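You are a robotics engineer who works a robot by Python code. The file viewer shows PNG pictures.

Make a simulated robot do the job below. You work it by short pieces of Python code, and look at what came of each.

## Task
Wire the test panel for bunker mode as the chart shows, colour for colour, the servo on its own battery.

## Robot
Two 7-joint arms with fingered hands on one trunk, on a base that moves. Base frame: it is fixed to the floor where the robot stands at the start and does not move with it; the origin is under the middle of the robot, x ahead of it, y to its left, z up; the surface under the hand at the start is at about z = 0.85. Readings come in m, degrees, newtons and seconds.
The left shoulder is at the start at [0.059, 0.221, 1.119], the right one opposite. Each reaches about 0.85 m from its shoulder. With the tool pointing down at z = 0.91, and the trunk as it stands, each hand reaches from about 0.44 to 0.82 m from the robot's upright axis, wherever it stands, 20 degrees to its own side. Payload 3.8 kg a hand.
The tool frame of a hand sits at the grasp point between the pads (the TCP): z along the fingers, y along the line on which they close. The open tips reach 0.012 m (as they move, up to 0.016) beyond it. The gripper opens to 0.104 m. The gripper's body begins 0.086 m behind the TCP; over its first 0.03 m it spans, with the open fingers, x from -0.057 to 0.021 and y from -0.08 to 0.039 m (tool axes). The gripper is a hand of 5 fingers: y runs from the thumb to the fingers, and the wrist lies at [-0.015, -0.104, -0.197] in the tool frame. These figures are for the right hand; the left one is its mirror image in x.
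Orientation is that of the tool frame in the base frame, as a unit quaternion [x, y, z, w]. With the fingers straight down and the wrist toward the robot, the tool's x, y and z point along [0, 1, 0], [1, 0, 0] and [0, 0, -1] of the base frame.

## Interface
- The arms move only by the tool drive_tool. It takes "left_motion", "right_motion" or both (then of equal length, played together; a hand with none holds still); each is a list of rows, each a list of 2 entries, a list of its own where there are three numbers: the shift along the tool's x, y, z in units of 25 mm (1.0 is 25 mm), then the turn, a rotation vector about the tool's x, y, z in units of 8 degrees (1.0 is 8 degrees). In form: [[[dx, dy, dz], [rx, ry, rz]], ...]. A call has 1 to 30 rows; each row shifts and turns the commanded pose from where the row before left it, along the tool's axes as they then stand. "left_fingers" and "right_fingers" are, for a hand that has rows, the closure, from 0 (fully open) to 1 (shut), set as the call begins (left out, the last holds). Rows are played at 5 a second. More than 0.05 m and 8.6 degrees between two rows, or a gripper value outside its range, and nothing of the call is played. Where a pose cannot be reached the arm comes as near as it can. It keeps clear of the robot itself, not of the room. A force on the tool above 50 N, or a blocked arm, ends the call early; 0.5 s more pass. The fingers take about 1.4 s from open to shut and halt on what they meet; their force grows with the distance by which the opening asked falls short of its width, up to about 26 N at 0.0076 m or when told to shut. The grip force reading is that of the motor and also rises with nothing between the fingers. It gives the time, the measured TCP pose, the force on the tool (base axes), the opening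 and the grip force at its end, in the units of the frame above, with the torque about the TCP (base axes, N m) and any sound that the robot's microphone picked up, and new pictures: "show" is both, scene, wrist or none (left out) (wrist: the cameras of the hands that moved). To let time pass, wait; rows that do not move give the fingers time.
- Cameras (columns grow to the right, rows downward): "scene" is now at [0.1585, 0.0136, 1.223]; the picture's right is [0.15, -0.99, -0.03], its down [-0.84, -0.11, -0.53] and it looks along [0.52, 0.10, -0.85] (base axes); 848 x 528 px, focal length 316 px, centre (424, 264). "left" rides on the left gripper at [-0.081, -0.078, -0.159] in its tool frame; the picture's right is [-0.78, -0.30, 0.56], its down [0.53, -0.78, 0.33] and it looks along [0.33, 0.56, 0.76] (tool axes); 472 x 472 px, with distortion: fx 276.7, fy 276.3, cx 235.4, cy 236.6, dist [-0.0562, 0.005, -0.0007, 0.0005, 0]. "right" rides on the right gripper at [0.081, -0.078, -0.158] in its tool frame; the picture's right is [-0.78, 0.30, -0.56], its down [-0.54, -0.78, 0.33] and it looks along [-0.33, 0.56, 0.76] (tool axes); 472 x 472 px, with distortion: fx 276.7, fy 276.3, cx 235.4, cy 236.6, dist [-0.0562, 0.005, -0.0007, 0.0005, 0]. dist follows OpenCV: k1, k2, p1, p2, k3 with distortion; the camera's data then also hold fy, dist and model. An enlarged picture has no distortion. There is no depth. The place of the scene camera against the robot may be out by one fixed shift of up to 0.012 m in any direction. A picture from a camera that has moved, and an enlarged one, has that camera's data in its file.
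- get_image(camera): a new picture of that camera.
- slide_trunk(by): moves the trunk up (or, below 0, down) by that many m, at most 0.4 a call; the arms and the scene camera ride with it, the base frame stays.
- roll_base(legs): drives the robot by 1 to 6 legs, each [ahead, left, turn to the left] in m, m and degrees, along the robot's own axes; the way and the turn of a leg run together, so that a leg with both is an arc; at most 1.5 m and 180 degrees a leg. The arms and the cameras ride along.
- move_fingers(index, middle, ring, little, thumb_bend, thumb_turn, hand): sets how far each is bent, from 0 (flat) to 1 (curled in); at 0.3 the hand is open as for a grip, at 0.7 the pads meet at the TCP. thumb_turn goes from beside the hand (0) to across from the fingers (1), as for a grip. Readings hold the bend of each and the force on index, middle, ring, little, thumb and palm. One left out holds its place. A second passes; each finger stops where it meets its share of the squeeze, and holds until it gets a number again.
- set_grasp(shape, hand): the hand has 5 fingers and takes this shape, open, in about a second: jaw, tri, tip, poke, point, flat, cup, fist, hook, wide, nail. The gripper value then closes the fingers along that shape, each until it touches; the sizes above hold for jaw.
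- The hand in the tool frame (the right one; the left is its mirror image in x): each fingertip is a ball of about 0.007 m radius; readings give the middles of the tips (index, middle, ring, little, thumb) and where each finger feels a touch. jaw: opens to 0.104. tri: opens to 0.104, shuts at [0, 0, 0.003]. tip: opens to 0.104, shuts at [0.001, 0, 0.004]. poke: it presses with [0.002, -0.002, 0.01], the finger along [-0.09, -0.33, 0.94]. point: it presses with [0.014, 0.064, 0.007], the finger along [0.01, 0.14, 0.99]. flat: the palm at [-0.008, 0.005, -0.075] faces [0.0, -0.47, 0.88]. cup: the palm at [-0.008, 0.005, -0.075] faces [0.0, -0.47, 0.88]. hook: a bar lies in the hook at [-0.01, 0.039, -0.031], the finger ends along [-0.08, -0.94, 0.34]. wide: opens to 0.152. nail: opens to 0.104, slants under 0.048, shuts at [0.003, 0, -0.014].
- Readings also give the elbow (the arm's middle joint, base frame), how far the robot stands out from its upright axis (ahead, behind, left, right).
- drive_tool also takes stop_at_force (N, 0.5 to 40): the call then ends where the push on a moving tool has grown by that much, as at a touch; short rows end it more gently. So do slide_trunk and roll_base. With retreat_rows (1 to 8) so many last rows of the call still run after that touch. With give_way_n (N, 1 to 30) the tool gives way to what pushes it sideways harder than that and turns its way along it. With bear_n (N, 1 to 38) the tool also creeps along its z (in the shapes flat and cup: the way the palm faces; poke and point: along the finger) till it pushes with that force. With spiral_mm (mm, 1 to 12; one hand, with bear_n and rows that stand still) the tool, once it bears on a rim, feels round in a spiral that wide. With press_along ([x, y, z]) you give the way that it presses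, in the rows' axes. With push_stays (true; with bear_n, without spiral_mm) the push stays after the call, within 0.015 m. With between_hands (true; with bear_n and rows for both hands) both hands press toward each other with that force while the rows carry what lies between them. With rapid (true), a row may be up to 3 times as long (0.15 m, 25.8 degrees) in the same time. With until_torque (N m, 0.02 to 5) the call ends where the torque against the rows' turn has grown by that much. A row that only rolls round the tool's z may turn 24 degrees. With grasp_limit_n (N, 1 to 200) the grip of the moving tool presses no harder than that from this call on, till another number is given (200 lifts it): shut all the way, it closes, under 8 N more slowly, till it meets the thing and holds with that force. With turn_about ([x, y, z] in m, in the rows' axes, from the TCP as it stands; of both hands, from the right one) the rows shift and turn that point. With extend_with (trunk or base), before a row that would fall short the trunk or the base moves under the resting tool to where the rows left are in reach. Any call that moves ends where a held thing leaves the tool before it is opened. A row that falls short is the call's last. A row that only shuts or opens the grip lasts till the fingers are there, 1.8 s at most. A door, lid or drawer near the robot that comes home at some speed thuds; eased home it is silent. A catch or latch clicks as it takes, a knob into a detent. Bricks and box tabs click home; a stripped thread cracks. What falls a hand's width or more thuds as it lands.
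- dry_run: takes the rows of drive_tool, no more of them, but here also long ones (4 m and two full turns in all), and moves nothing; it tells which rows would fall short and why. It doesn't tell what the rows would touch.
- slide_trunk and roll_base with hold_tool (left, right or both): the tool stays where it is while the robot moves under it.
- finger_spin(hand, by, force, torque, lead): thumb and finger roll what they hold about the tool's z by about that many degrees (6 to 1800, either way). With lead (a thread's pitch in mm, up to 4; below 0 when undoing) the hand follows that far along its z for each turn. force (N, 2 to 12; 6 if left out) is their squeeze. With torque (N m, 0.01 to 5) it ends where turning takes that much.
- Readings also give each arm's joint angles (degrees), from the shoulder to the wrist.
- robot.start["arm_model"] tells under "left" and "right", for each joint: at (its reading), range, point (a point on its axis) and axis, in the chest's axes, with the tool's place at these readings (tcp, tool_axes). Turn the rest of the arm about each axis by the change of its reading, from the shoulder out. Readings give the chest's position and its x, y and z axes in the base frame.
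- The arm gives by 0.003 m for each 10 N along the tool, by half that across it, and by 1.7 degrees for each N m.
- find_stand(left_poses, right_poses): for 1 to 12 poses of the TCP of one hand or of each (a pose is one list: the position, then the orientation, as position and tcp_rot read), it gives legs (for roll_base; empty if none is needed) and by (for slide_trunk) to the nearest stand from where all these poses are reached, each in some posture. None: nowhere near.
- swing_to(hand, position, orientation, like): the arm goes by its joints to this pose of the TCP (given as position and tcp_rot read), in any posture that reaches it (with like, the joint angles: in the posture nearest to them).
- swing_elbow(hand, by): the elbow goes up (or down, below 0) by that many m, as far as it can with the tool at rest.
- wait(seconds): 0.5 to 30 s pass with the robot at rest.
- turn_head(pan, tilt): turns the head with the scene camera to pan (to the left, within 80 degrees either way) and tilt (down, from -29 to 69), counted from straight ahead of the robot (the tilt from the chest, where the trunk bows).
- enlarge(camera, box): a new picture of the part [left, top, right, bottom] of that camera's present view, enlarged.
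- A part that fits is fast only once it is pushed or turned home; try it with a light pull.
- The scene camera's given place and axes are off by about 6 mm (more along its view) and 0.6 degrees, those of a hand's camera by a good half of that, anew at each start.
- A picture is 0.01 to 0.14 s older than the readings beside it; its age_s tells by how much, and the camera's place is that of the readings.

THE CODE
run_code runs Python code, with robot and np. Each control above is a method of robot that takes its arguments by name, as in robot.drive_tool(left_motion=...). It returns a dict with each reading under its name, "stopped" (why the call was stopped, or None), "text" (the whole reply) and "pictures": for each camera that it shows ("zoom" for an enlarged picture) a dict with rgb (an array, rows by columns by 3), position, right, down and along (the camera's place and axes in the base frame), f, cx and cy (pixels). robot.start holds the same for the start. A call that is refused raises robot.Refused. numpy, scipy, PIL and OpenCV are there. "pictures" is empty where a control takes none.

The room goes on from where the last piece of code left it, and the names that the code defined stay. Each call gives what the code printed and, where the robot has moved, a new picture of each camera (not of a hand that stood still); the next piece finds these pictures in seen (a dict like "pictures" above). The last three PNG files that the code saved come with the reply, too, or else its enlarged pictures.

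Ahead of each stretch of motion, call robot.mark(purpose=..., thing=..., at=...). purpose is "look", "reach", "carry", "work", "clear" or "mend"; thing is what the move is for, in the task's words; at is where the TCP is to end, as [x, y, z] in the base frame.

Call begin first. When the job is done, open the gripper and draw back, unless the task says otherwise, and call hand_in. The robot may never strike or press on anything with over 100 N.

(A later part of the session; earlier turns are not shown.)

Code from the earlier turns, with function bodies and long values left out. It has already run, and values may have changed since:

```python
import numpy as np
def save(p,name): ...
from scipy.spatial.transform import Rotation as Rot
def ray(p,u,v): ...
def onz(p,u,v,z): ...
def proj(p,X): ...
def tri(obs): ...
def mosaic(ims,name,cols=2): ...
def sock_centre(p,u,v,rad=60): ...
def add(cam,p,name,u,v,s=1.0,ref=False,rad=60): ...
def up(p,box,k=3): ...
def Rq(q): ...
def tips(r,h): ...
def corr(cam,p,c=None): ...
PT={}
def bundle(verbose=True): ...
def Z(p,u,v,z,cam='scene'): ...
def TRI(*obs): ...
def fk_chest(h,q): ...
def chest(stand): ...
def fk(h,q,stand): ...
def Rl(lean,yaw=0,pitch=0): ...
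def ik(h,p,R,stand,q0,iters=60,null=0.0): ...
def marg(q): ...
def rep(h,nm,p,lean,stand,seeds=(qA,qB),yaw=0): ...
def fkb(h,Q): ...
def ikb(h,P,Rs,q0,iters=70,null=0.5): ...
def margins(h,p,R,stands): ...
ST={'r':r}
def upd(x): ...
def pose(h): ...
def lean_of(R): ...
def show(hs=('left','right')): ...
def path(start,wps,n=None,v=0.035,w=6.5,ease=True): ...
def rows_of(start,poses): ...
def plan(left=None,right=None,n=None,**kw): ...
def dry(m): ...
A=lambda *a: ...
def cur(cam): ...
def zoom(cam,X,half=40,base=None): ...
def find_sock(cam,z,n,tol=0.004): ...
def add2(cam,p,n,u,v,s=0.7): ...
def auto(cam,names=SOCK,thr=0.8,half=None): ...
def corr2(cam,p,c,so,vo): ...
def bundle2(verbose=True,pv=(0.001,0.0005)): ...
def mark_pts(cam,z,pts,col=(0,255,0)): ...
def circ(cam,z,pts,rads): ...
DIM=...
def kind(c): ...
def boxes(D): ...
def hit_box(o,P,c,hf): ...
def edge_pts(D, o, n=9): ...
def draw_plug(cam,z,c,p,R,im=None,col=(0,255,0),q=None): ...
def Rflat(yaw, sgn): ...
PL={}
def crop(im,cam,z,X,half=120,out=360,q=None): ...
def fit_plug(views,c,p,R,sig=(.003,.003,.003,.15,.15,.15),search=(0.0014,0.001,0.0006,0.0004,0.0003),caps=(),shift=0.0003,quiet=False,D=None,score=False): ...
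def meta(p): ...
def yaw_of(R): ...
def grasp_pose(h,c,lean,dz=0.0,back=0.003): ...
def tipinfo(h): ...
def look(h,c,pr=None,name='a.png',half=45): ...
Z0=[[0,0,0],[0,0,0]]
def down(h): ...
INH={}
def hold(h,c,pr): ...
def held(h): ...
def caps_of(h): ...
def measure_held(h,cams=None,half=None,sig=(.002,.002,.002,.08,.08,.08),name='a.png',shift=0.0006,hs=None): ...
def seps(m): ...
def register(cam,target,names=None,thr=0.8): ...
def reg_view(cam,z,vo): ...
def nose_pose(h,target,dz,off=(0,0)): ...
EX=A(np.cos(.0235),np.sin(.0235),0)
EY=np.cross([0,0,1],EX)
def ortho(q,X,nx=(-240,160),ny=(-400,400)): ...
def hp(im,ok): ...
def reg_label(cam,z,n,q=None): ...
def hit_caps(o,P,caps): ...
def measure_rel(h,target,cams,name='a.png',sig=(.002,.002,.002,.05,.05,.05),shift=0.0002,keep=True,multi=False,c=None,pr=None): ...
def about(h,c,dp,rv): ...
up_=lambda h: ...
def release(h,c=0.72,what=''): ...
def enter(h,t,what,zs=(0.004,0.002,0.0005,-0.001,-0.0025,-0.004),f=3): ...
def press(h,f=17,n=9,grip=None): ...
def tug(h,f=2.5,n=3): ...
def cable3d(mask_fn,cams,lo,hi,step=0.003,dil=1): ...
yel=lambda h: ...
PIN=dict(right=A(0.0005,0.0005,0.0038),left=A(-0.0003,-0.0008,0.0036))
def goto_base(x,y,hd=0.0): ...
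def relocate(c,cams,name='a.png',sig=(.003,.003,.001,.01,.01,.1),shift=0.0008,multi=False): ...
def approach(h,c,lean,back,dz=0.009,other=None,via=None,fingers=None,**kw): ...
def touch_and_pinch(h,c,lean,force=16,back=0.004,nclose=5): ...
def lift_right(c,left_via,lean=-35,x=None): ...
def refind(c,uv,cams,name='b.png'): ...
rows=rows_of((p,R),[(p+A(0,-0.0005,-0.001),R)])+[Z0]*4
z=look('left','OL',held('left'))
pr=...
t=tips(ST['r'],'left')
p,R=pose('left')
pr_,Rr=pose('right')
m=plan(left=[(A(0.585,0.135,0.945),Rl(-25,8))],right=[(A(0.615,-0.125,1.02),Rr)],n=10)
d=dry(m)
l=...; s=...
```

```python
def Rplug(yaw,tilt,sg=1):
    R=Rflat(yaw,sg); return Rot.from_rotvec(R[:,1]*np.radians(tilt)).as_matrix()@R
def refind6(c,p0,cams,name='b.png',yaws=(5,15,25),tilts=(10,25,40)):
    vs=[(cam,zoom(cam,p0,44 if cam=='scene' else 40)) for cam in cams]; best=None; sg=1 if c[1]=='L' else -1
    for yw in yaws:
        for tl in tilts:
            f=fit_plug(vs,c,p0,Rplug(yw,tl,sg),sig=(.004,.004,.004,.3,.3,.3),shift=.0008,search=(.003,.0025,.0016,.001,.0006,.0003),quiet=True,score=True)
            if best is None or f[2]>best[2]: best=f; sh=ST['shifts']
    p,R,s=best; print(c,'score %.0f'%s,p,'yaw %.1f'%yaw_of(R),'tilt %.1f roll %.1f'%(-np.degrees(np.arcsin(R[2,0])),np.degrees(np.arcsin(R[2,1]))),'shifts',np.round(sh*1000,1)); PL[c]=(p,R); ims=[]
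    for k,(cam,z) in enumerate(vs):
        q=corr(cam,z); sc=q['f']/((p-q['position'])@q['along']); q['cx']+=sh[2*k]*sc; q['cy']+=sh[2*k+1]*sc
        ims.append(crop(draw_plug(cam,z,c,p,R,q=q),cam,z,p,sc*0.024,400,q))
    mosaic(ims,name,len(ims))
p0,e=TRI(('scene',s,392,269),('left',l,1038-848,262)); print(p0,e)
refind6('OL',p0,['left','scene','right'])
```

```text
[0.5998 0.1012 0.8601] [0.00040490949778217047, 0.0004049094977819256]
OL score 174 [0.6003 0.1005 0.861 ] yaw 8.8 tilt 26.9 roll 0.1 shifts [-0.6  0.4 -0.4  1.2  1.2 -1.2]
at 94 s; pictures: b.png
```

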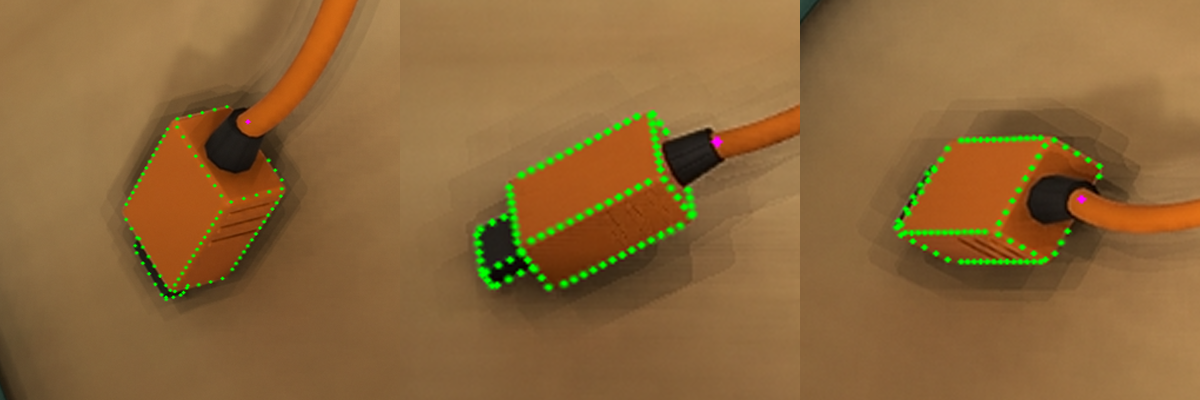

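```python
def grasp6(h,c,alpha,back=0.0035,up=0.0005,away=0.0):
    p,R=PL[c]; a=R[:,0]; y=R[:,1]*np.sign(R[0,1]); t=R[:,2]
    z=a*np.sin(np.radians(alpha))-t*np.cos(np.radians(alpha)); Rt=np.stack([np.cross(y,z),y,z],1)
    return p-a*back+t*up-Rt@PIN[h]-z*away,Rt
def check_pinch(h,c,cams,name='a.png',sig=(.002,.002,.002,.05,.05,.05)):
    # plug relative to the hand: own camera is trusted, the others may shift
    pr=PL[c]; vs=[(cam,zoom(cam,pr[0],44 if cam=='scene' else 42)) for cam in cams]
    p,R=fit_plug(vs[:1],c,*pr,sig=sig,caps=caps_of(h),search=(.0025,.0016,.001,.0006,.0003),shift=1e-5); PL[c]=(p,R)
    t=tips(ST['r'],h); print('pinch in plug frame (along, across, up) mm',np.round(R.T@((t[0]+t[4])/2-p)*1000,1)); ims=[]
    for cam,z in vs:
        z2=dict(z); z2['rgb']=draw_plug(cam,z,c,p,R); q=corr(cam,z); sc=q['f']/((p-q['position'])@q['along'])
        ims.append(crop(circ(cam,z2,t[[0,4]],[.0068,.0075]),cam,z,p,sc*0.032,440))
    mosaic(ims,name,len(ims))
g=grasp6('left','OL',57,away=0.007); print(lean_of(g[1]))
robot.mark(purpose='reach',thing='orange cable, left plug',at=grasp6('left','OL',57)[0].tolist())
m=plan(left=[(g[0]+A(0,0,0.025),g[1]),g],v=0.018); d=dry(m)
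if 'every row' in d['text']:
    upd(robot.drive_tool(**m)); show(['left']); print('err',pose('left')[0]-g[0]); check_pinch('left','OL',['left','scene','right'])
```

```text
[-30.1   8.7   0.1]
8 rows: every row is in reach
left fingertips at the last pose, as now bent (base frame): [[0.625, 0.098, 0.869], [0.6, 0.076, 0.918], [0.596, 0.085, 0.934], [0.594, 0.091, 0.944], [0.578, 0.09, 0.87]]
l [0.6032 0.092  0.8721] lean,yaw,pitch [-29.9   8.7   0.4] F [1.3, 0.4, 0.3] w 0.0306 g 0.0 q [  86    5  -84   69   31 -101   57] elb [0.3374, 0.2696, 1.0601]
t 95.9 base [-0.0094, 0.0462, 0.4] chest [0.0111, 0.0516, 1.1287] []
err [ 0.0008 -0.0007 -0.0003]
OL fit moved [ 0.1 -2.1 -0.2] [ 1.3 -0.  -0.3] shifts [ 0. -0.] cost 3/91 score 49
pinch in plug frame (along, across, up) mm [-7.9 -1.7  5.1]
at 96 s; pictures: scene, left, a.png
```

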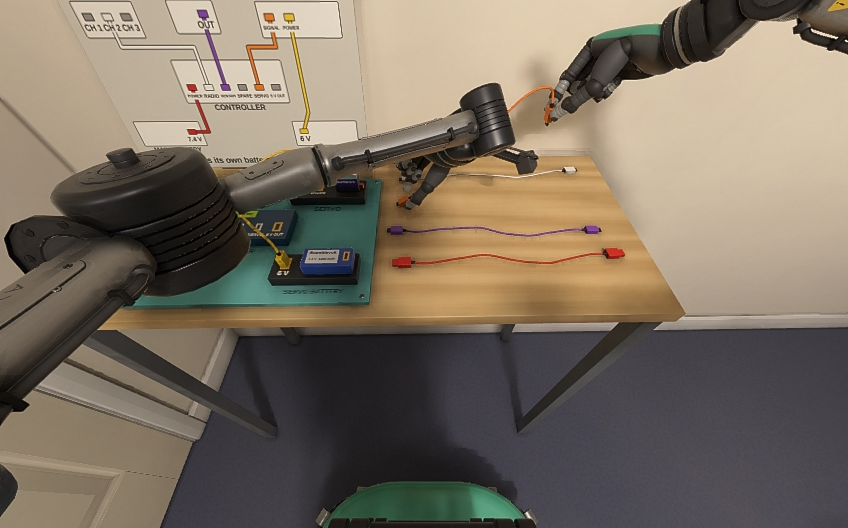

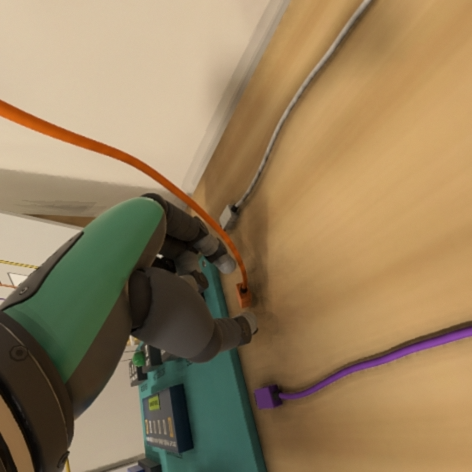

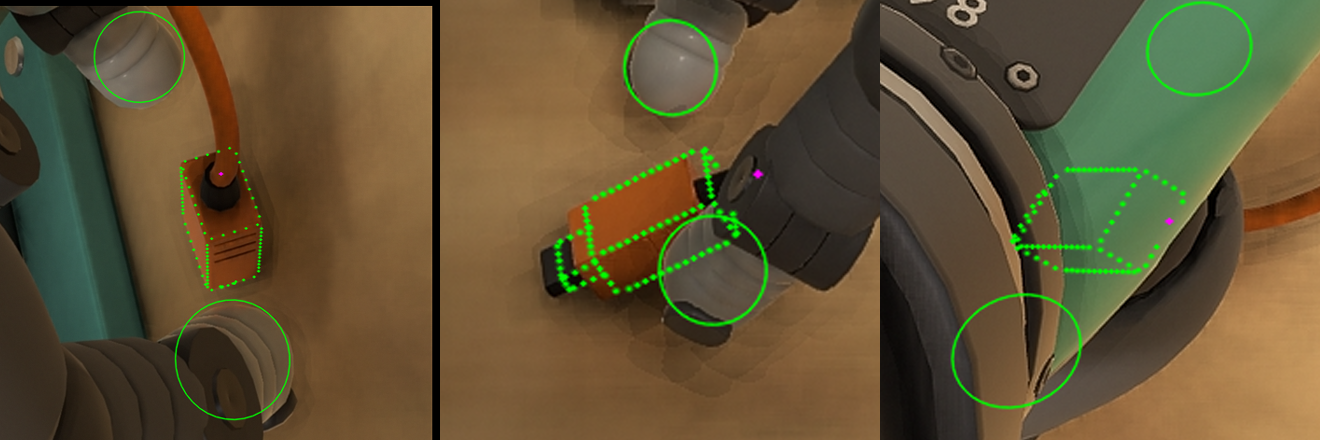

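```python
def check_pinch(h,c,cams,name='a.png',sig=(.003,.003,.003,.05,.05,.05),shift=0.0003):
    pr=PL[c]; vs=[(cam,zoom(cam,pr[0],44 if cam=='scene' else 42)) for cam in cams]
    p,R=fit_plug(vs,c,*pr,sig=sig,caps=caps_of(h),search=(.0025,.0016,.001,.0006,.0003),shift=shift); PL[c]=(p,R)
    t=tips(ST['r'],h); print('pinch in plug frame (along, across, up) mm',np.round(R.T@((t[0]+t[4])/2-p)*1000,1)); ims=[]
    for cam,z in vs:
        z2=dict(z); z2['rgb']=draw_plug(cam,z,c,p,R); q=corr(cam,z); sc=q['f']/((p-q['position'])@q['along'])
        ims.append(crop(circ(cam,z2,t[[0,4]],[.0068,.0075]),cam,z,p,sc*0.032,440))
    mosaic(ims,name,len(ims))
check_pinch('left','OL',['left','scene'],'b.png')
g=grasp6('left','OL',57,back=0.004,up=0.0008); print(g[0]-pose('left')[0])
upd(robot.drive_tool(**plan(left=[g],n=3),stop_at_force=3)); print('err',pose('left')[0]-g[0]); tipinfo('left')
check_pinch('left','OL',['left','scene'])
```

```text
OL fit moved [ 0.7  2.7 -1.8] [ 0.5 -0.   1.1] shifts [-0.2 -0.1 -0.   0.2] cost 4/169 score 104
pinch in plug frame (along, across, up) mm [-10.9  -0.5   5.7]
[-0.0005  0.0043 -0.0075]
err [-0.0007  0.0005 -0.0001]
left index [0.6254 0.1029 0.8607] thumb [0.578  0.0945 0.8618] tool [-0.0002, 0.024, 0.0046] [0.0, -0.0241, 0.0029] ff [0.1, 0.1, 0.1, 0.0, 0.0, 0.0] T [-0.03, 0.04, -0.02] []
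OL fit moved [-0.2  0.1  0.6] [-2.4  0.9 -1.3] shifts [-0.2 -0.2 -0.   0.3] cost 10/173 score 90
pinch in plug frame (along, across, up) mm [-3.1 -0.4  0.3]
at 97 s; pictures: scene, left, b.png, a.png
```

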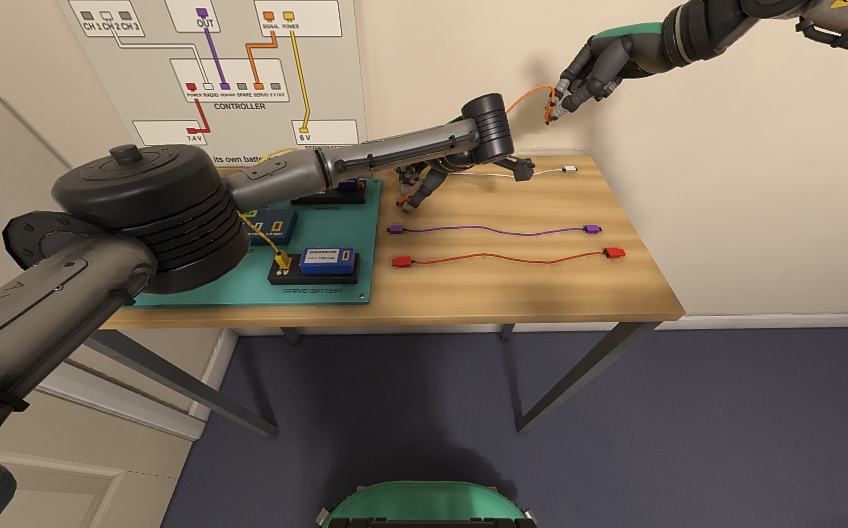

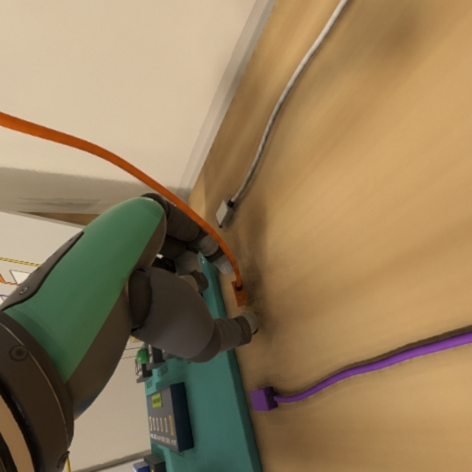

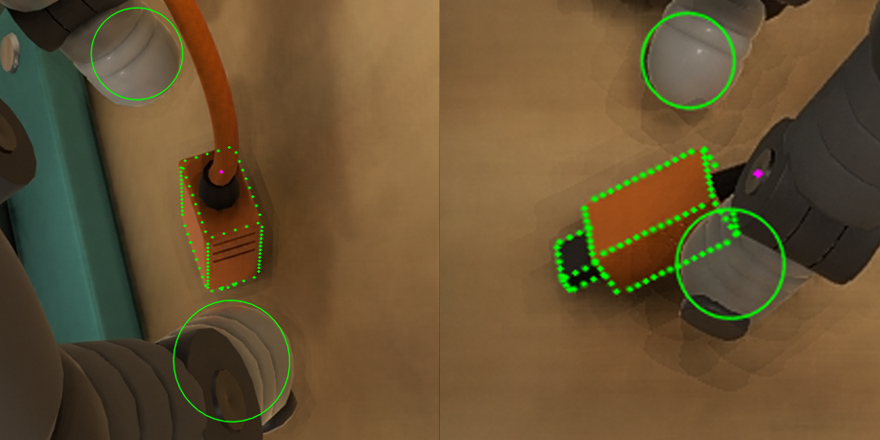

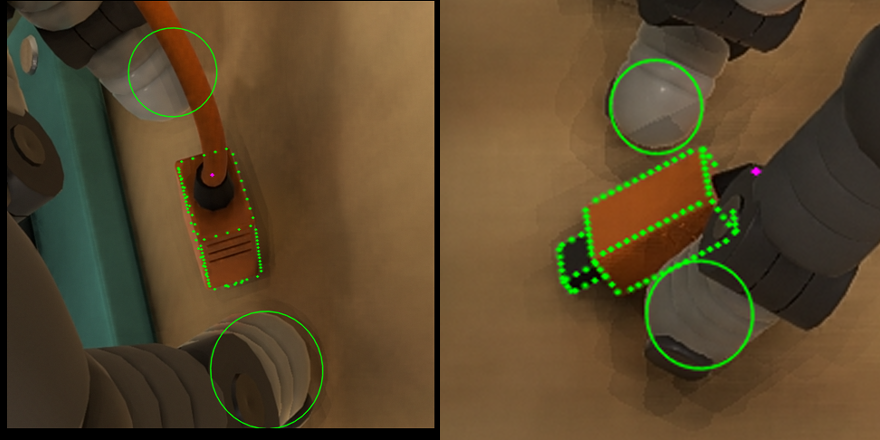

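```python
upd(robot.drive_tool(left_motion=[Z0]*4,left_fingers=1.0,grasp_limit_n=16)); show(['left']); tipinfo('left')
check_pinch('left','OL',['left','scene']); hold('left','OL',PL['OL'])
p,R=pose('left'); pr_,Rr=pose('right'); g=nose_pose('left','SIGNAL',0.007); print(lean_of(g[1]))
m=plan(left=[(p+A(0,0.002,0.035),R),(A(0.60,0.19,1.01),Rl(5,5)),(A(0.612,0.30,1.0),g[1]),(g[0]+A(0,0.008,0.03),g[1]),g],
       right=[(A(0.60,-0.09,1.03),Rr),(A(0.55,0.02,1.04),Rr),(A(0.51,0.12,1.04),Rr),(A(0.50,0.145,1.03),Rr)],n=22); d=dry(m); print(seps(m))
```

```text
l [0.602  0.0968 0.8649] lean,yaw,pitch [-31.9   9.2  -0.6] F [0.0, 0.2, 0.1] w 0.0065 g 15.8 q [  87    5  -86   68   31 -101   58] elb [0.3354, 0.2672, 1.0574]
t 99.3 base [-0.0094, 0.0462, 0.4] chest [0.0108, 0.0507, 1.1285] []
left index [0.6128 0.0968 0.859 ] thumb [0.5894 0.0974 0.8627] tool [-0.0046, 0.0106, 0.0042] [0.0011, -0.0124, 0.0031] ff [15.1, 0.0, 0.0, 0.1, 15.4, 0.0] T [0.0, 0.01, -0.01] [('left_touch', [[-0.0038, 0.0058, 0.004], None, None, None, [0.0001, -0.0071, 0.0036]])]
OL fit moved [-0.1 -0.7  0.4] [ 2.1  7.8 -8.8] shifts [-0.2 -0.1  0.1  0.3] cost 12/112 score 48
pinch in plug frame (along, across, up) mm [-3.4 -0.1 -0.6]
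[33.6 13.8  4.7]
22 rows: every row is in reach
left fingertips at the last pose, as now bent (base frame): [[0.623, 0.284, 0.904], [0.603, 0.325, 0.949], [0.596, 0.341, 0.946], [0.593, 0.352, 0.944], [0.601, 0.283, 0.904]]
right fingertips at the last pose, as now bent (base frame): [[0.508, 0.148, 1.029], [0.498, 0.104, 1.075], [0.497, 0.086, 1.071], [0.497, 0.073, 1.068], [0.485, 0.145, 1.029]]
[0.252 0.236 0.218 0.203 0.192 0.183 0.179 0.177 0.178 0.18  0.182 0.19  0.2   0.211 0.22  0.225 0.222 0.215 0.214 0.215 0.214 0.214]
at 99 s; pictures: scene, left, a.png
```

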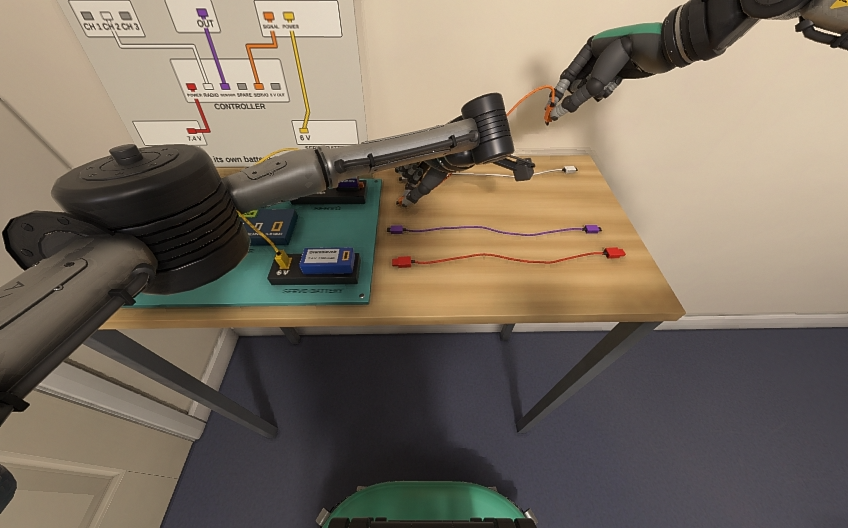

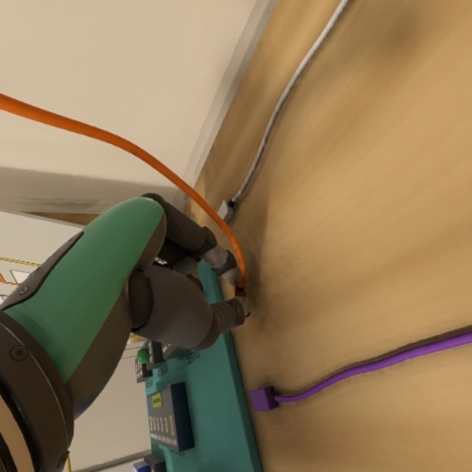

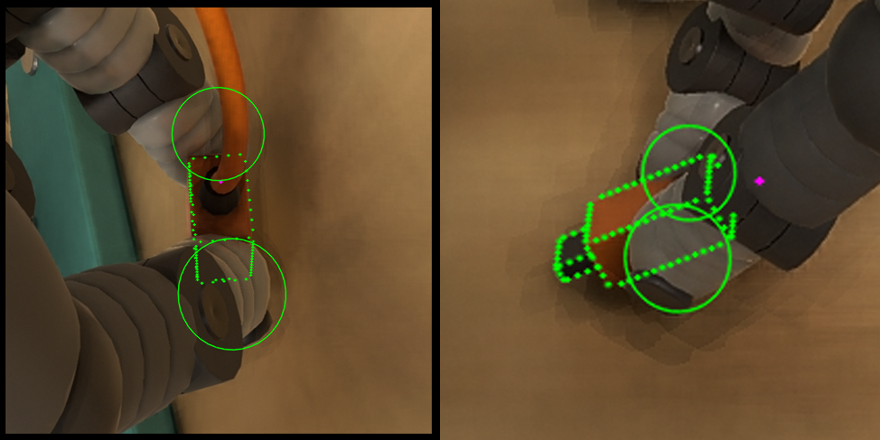

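```python
g=nose_pose('left','SIGNAL',0.010)
robot.mark(purpose='carry',thing='orange cable to servo SIGNAL',at=g[0].tolist())
m=plan(left=[(p+A(0,0.002,0.035),R),(A(0.60,0.19,1.01),Rl(5,8)),(A(0.612,0.30,1.0),g[1]),(g[0]+A(0,0.008,0.03),g[1]),g],
       right=[(A(0.60,-0.105,1.03),Rr),(A(0.55,0.0,1.04),Rr),(A(0.51,0.115,1.04),Rr),(A(0.50,0.145,1.03),Rr)],n=22); d=dry(m); print(seps(m))
if 'every row' in d['text']:
    upd(robot.drive_tool(**m)); show(); tipinfo('left')
    pr=measure_rel('left','SIGNAL',['left','scene','right'],multi=True,sig=(.002,.002,.002,.12,.12,.12))
```

```text
22 rows: every row is in reach
left fingertips at the last pose, as now bent (base frame): [[0.623, 0.284, 0.907], [0.603, 0.325, 0.952], [0.596, 0.341, 0.949], [0.593, 0.352, 0.947], [0.601, 0.283, 0.907]]
right fingertips at the last pose, as now bent (base frame): [[0.508, 0.148, 1.03], [0.498, 0.104, 1.076], [0.497, 0.086, 1.072], [0.497, 0.074, 1.068], [0.485, 0.146, 1.03]]
[0.253 0.239 0.223 0.209 0.198 0.19  0.185 0.183 0.183 0.184 0.186 0.193 0.203 0.214 0.223 0.227 0.224 0.217 0.215 0.214 0.213 0.212]
l [0.6129 0.2846 0.9083] lean,yaw,pitch [33.3 14.   5. ] F [0.3, -0.1, 0.0] w 0.0069 g 16.2 q [ 58  57 -44  96  67 -57  55] elb [0.1956, 0.5043, 1.0215]
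r [0.4984 0.1449 1.031 ] lean,yaw,pitch [-35.2   2.9   0. ] F [0.1, 0.7, -0.6] w 0.0077 g 7.4 q [ 111   33  -91  111 -115   54  -81] elb [0.3071, -0.3008, 1.1751]
t 104.2 base [-0.0094, 0.0462, 0.4] chest [0.0104, 0.0503, 1.1283] []
left index [0.6221 0.2836 0.9046] thumb [0.5999 0.2795 0.907 ] tool [-0.0011, 0.009, 0.0042] [-0.0001, -0.0137, 0.0031] ff [15.6, 0.1, 0.0, 0.0, 15.8, 0.0] T [0.0, -0.01, -0.01] [('left_touch', [[-0.0006, 0.0048, 0.0042], None, None, None, [0.0004, -0.0075, 0.0035]])]
 reg left [-0.56  2.36] 0.33/0.10 True; reg scene [-0.12 -0.  ] 0.83/0.25 True; reg right [-0.28  1.24] 0.34/0.15 True;
score 90 shifts [-0.  -0.1  0.   0.  -0.   0. ] top leans to (x,y) deg [ 3.  -1.9] yaw 8.3 nose-socket mm [-1.9 -3.4  7.6] gap 13.8
at 104 s; pictures: scene, right, left, a.png
```

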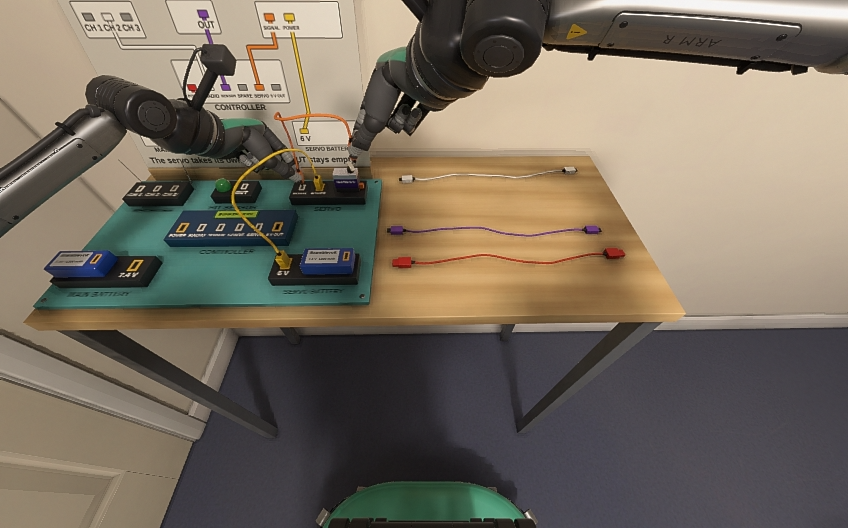

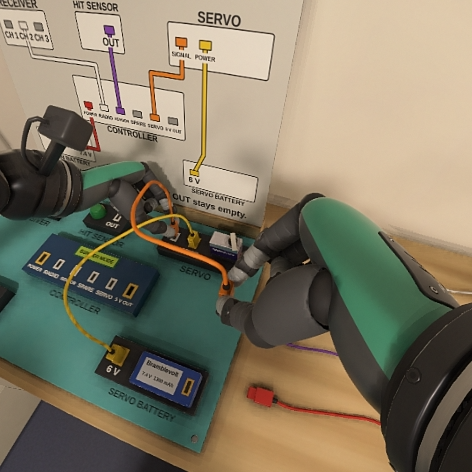

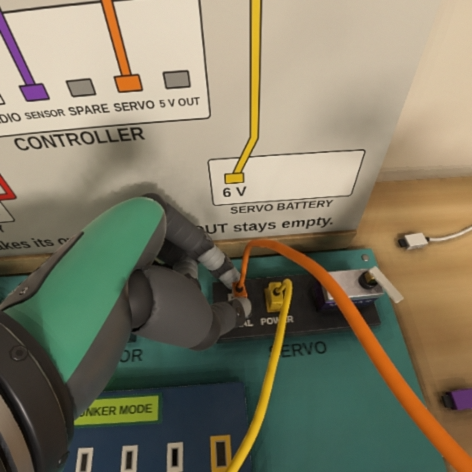

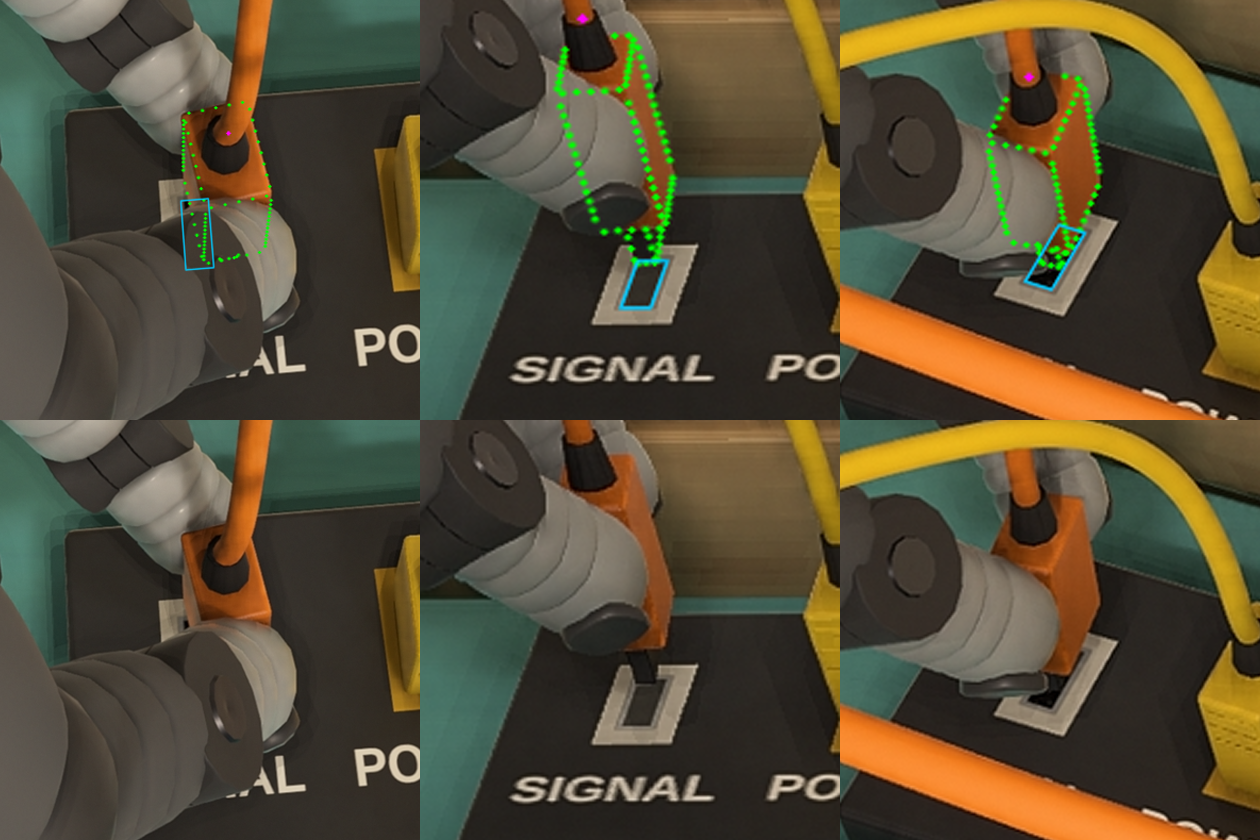

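```python
def align(h,t,cams,dz=0.0025,n=4,**kw):
    g=nose_pose(h,t,dz); print(lean_of(g[1])); upd(robot.drive_tool(**plan(**{h:[g]},n=n),**kw)); show([h]); print('err',pose(h)[0]-g[0])
    return measure_rel(h,t,cams,multi=True)
pr=align('left','SIGNAL',['left','scene','right'])
```

```text
[35.9  5.7  2.5]
l [0.6131 0.2892 0.9046] lean,yaw,pitch [36.2  5.7  2.5] F [-0.2, 0.3, 0.3] w 0.0068 g 16.5 q [ 56  56 -41  91  78 -53  38] elb [0.1915, 0.5054, 1.0184]
t 105.4 base [-0.0094, 0.0462, 0.4] chest [0.0104, 0.0504, 1.1283] []
err [-0.0011  0.0005  0.0015]
 reg left [-0.79  1.73] 0.49/0.16 True; reg scene [-0.12 -0.  ] 0.80/0.23 True; reg right [0.11 0.75] 0.39/0.18 True;
score 102 shifts [-0.1 -0.1  0.   0.  -0.   0.1] top leans to (x,y) deg [ 0.8 -0.3] yaw -0.6 nose-socket mm [-0.5  0.6  4.1] gap 10.3
at 105 s; pictures: scene, left, a.png
```

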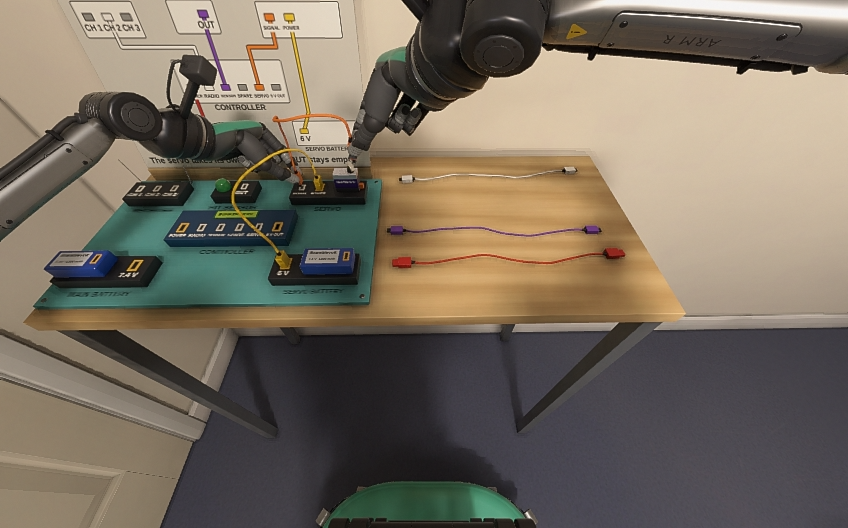

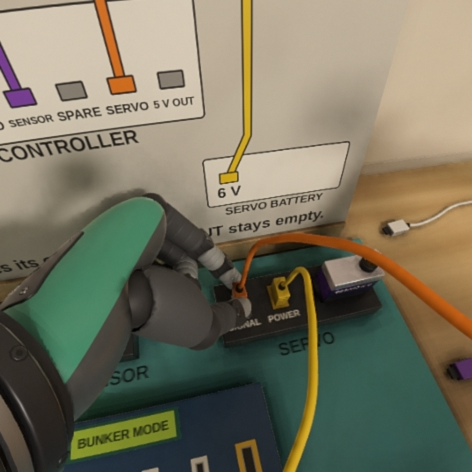

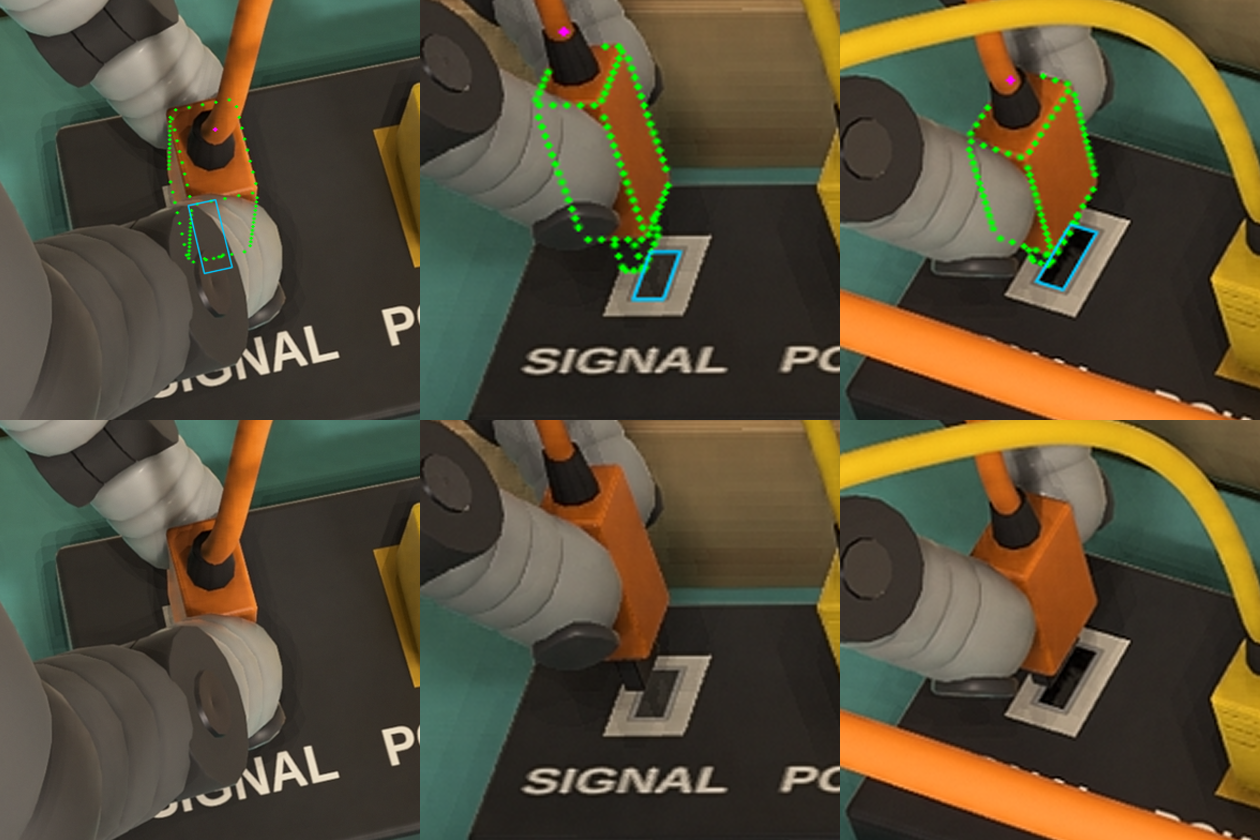

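```python
enter('left','SIGNAL','orange plug into servo SIGNAL',zs=(0.0025,0.001,-0.0005,-0.002,-0.0035))
pr=measure_rel('left','SIGNAL',['left','scene','right'],multi=True)
```

```text
l [0.6146 0.2905 0.8985] lean,yaw,pitch [36.8  6.4  1.7] F [-0.7, -0.1, 3.2] w 0.0067 g 16.7 q [ 55  57 -41  91  78 -51  39] elb [0.1891, 0.505, 1.015]
t 106.6 base [-0.0094, 0.0462, 0.4] chest [0.0101, 0.0502, 1.1284] []
left index [0.6238 0.2881 0.8955] thumb [0.6015 0.287  0.8973] tool [-0.0011, 0.009, 0.0042] [-0.0007, -0.0134, 0.0025] ff [15.8, 0.1, 0.0, 0.1, 15.9, 0.1] T [0.0, 0.0, 0.03] [('left_touch', [[-0.0007, 0.0049, 0.0043], None, None, None, [-0.0008, -0.008, 0.0035]])]
 reg left [-0.02  0.87] 0.47/0.16 True; reg scene [0. 0.] 0.81/0.24 True; reg right [0.11 0.75] 0.32/0.16 True;
score 102 shifts [-0.1 -0.1 -0.   0.   0.1  0.1] top leans to (x,y) deg [1.3 3.5] yaw 2.7 nose-socket mm [-0.4 -0.  -0.3] gap 5.9
at 107 s; pictures: scene, left, a.png
```

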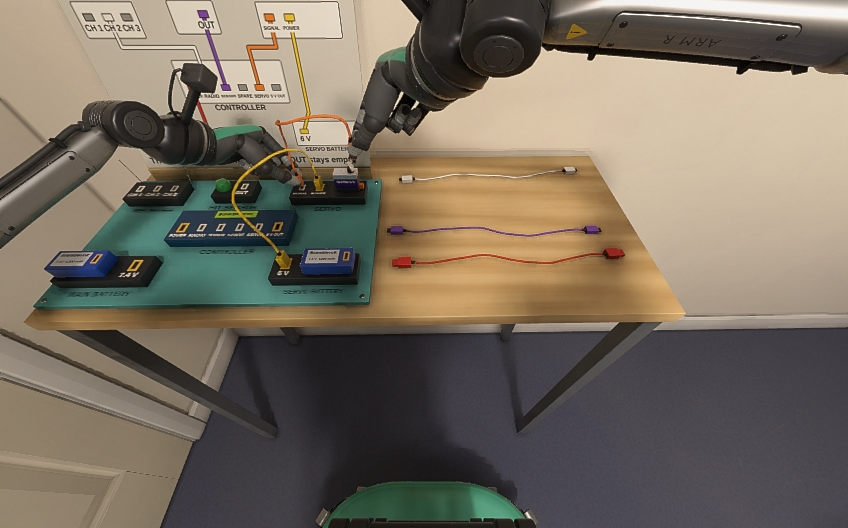

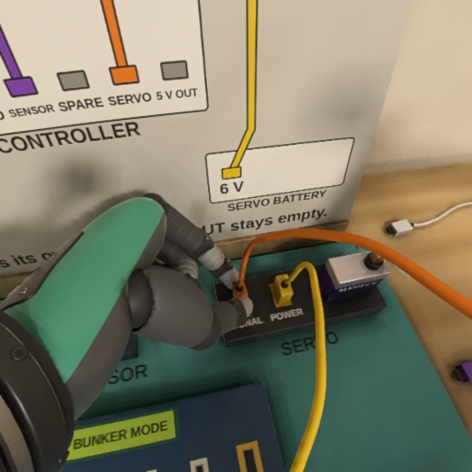

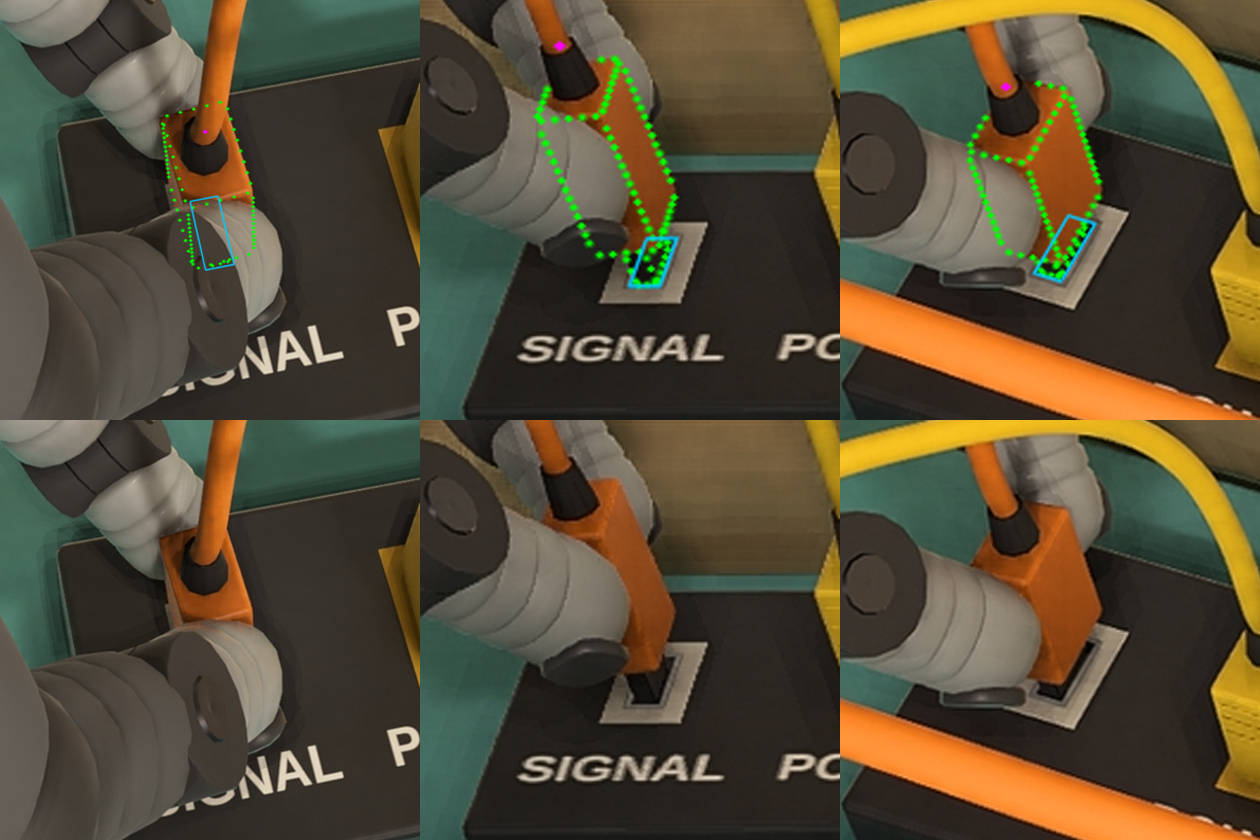

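```python
def straighten_press(h,t,pr,f,n=7,gain=1.0,grip=None,extra=(0,0,0)):
    p,R=pose(h); tp=tips(ST['r'],h); c0=(tp[0]+tp[4])/2; Rp=pr[1]; D=DIM[kind(INH[h][0])]; w=Rp[:,1]*np.sign(Rp[:,1]@EX)
    lx,ly=-np.degrees(Rp[:2,0]); yw=np.degrees(np.arctan2(w@EY,w@EX)); L=0.0135+D['Ln']; nose=pr[0]+Rp[:,0]*(D['L']/2+D['Ln'])
    dp=A(-np.radians(lx)*L,-np.radians(ly)*L,0)*gain+(PT[t]-nose)*A(.5,.5,0)+A(*extra); rv=A(0,-lx,-yw)*gain*0.8
    rows=rows_of((p,R),[about(h,c0,dp*k,rv*k) for k in (0.5,1)])+[Z0]*(n-2); kw={} if grip is None else {h+'_fingers':1.0,'grasp_limit_n':grip}
    upd(robot.drive_tool(**{h+'_motion':rows},bear_n=f,press_along=down(h),**kw)); show([h]); tipinfo(h); print('moved',pose(h)[0]-p,'heard',ST['r'].get('heard'))
straighten_press('left','SIGNAL',pr,9)
pr=measure_rel('left','SIGNAL',['left','scene','right'],multi=True)
```

```text
l [0.6134 0.2903 0.895 ] lean,yaw,pitch [36.8  4.4  0.1] F [1.4, 2.4, 8.4] w 0.0073 g 16.0 q [ 54  57 -41  90  79 -49  35] elb [0.1892, 0.507, 1.0129]
t 108.4 base [-0.0094, 0.0462, 0.4] chest [0.01, 0.0507, 1.129] []
left index [0.6226 0.2876 0.8923] thumb [0.6017 0.2866 0.8928] tool [-0.0011, 0.009, 0.0042] [-0.0009, -0.0119, 0.0034] ff [17.5, 0.1, 0.1, 0.0, 16.9, 0.0] T [-0.06, -0.03, 0.01] [('left_touch', [[-0.001, 0.004, 0.0038], None, None, None, [-0.0009, -0.0081, 0.0028]])]
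moved [-0.0012 -0.0002 -0.0035] heard None
 reg left [-0.4   0.87] 0.48/0.15 True; reg scene [ 0.   -0.12] 0.75/0.21 True; reg right [-1.72 -1.17] 0.31/0.14 True;
score 91 shifts [-0.1 -0.1 -0.1  0.   0.1  0.1] top leans to (x,y) deg [0.6 0.9] yaw 1.6 nose-socket mm [ 0.1  0.  -3.1] gap 3.1
at 108 s; pictures: scene, left, a.png
```

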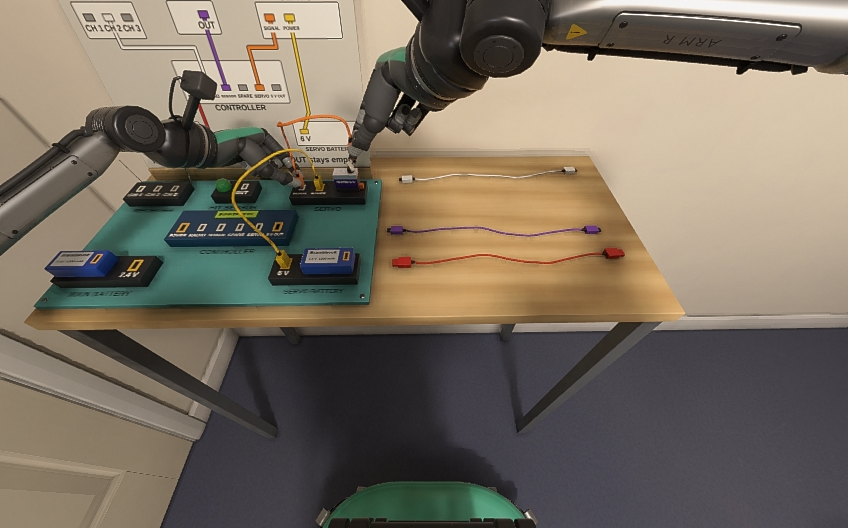

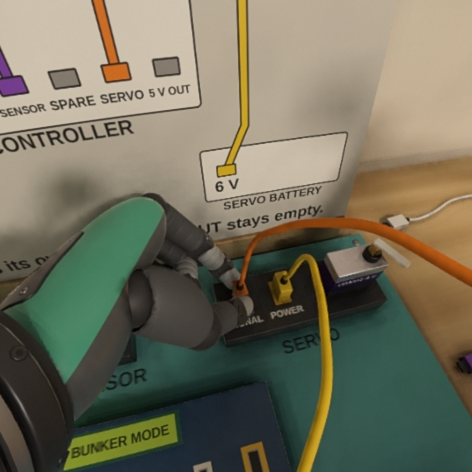

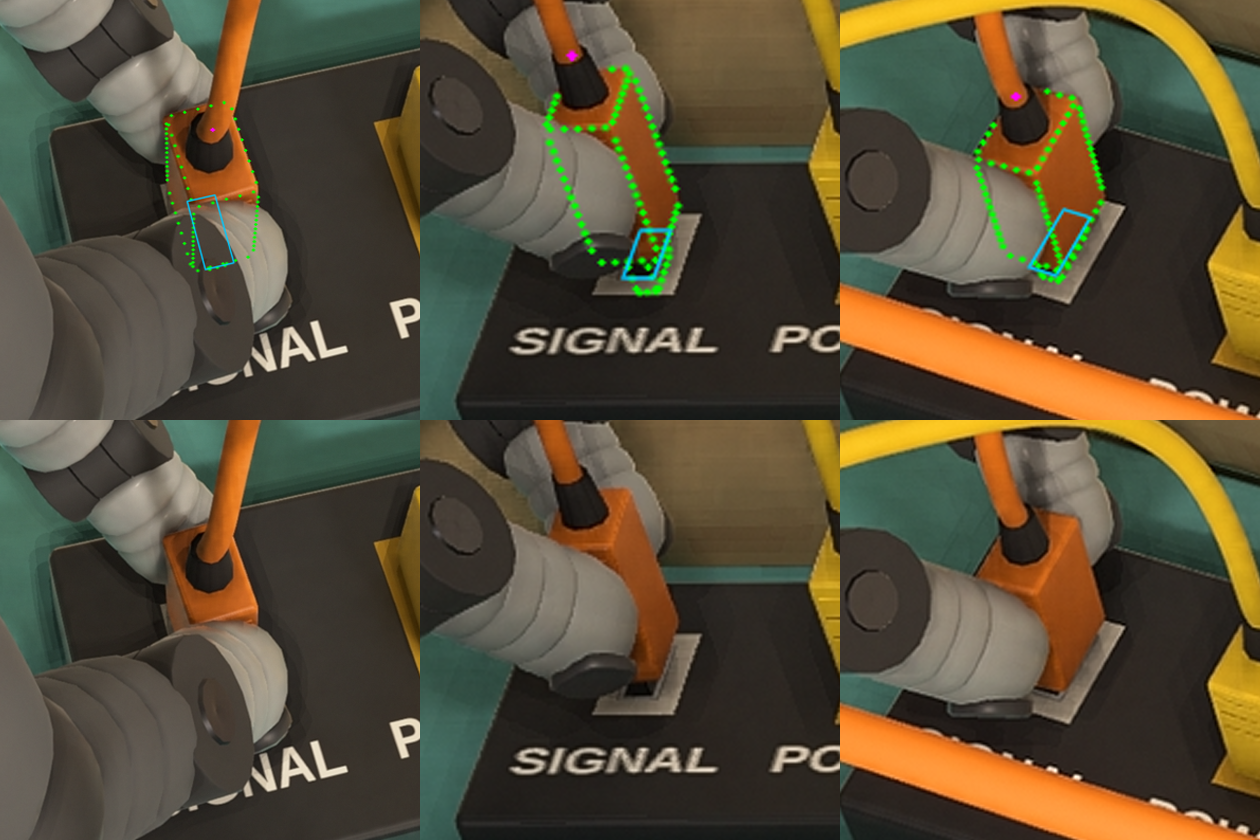

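```python
press('left',14,6)
pr=measure_rel('left','SIGNAL',['left','scene','right'],multi=True)
```

```text
l [0.6133 0.2886 0.8914] lean,yaw,pitch [36.9  4.4  0. ] F [0.0, 0.7, 13.5] w 0.0073 g 16.2 q [ 53  56 -41  90  79 -49  34] elb [0.1853, 0.5062, 1.0113]
t 109.8 base [-0.0094, 0.0462, 0.4] chest [0.0095, 0.0504, 1.129] ['heard: snap']
left index [0.6225 0.2859 0.8887] thumb [0.6003 0.2847 0.8902] tool [-0.0011, 0.009, 0.0042] [-0.0016, -0.0133, 0.0027] ff [17.7, 0.1, 0.1, 0.0, 17.1, 0.0] T [-0.04, -0.01, -0.02] [('left_touch', [[-0.0012, 0.0047, 0.0041], None, None, None, [-0.0004, -0.0072, 0.0026]])]
moved [-0.0001 -0.0017 -0.0036] heard snap
 reg left [-0.91  1.6 ] 0.42/0.13 True; reg scene [-0.12 -0.  ] 0.71/0.19 True; reg right [-1.72 -1.17] 0.34/0.16 True;
score 70 shifts [ 0.  -0.2 -0.1  0.1 -0.   0.1] top leans to (x,y) deg [4.1 6.6] yaw 1.1 nose-socket mm [-2.  -2.4 -6. ] gap 0.2
at 110 s; pictures: scene, left, a.png
```

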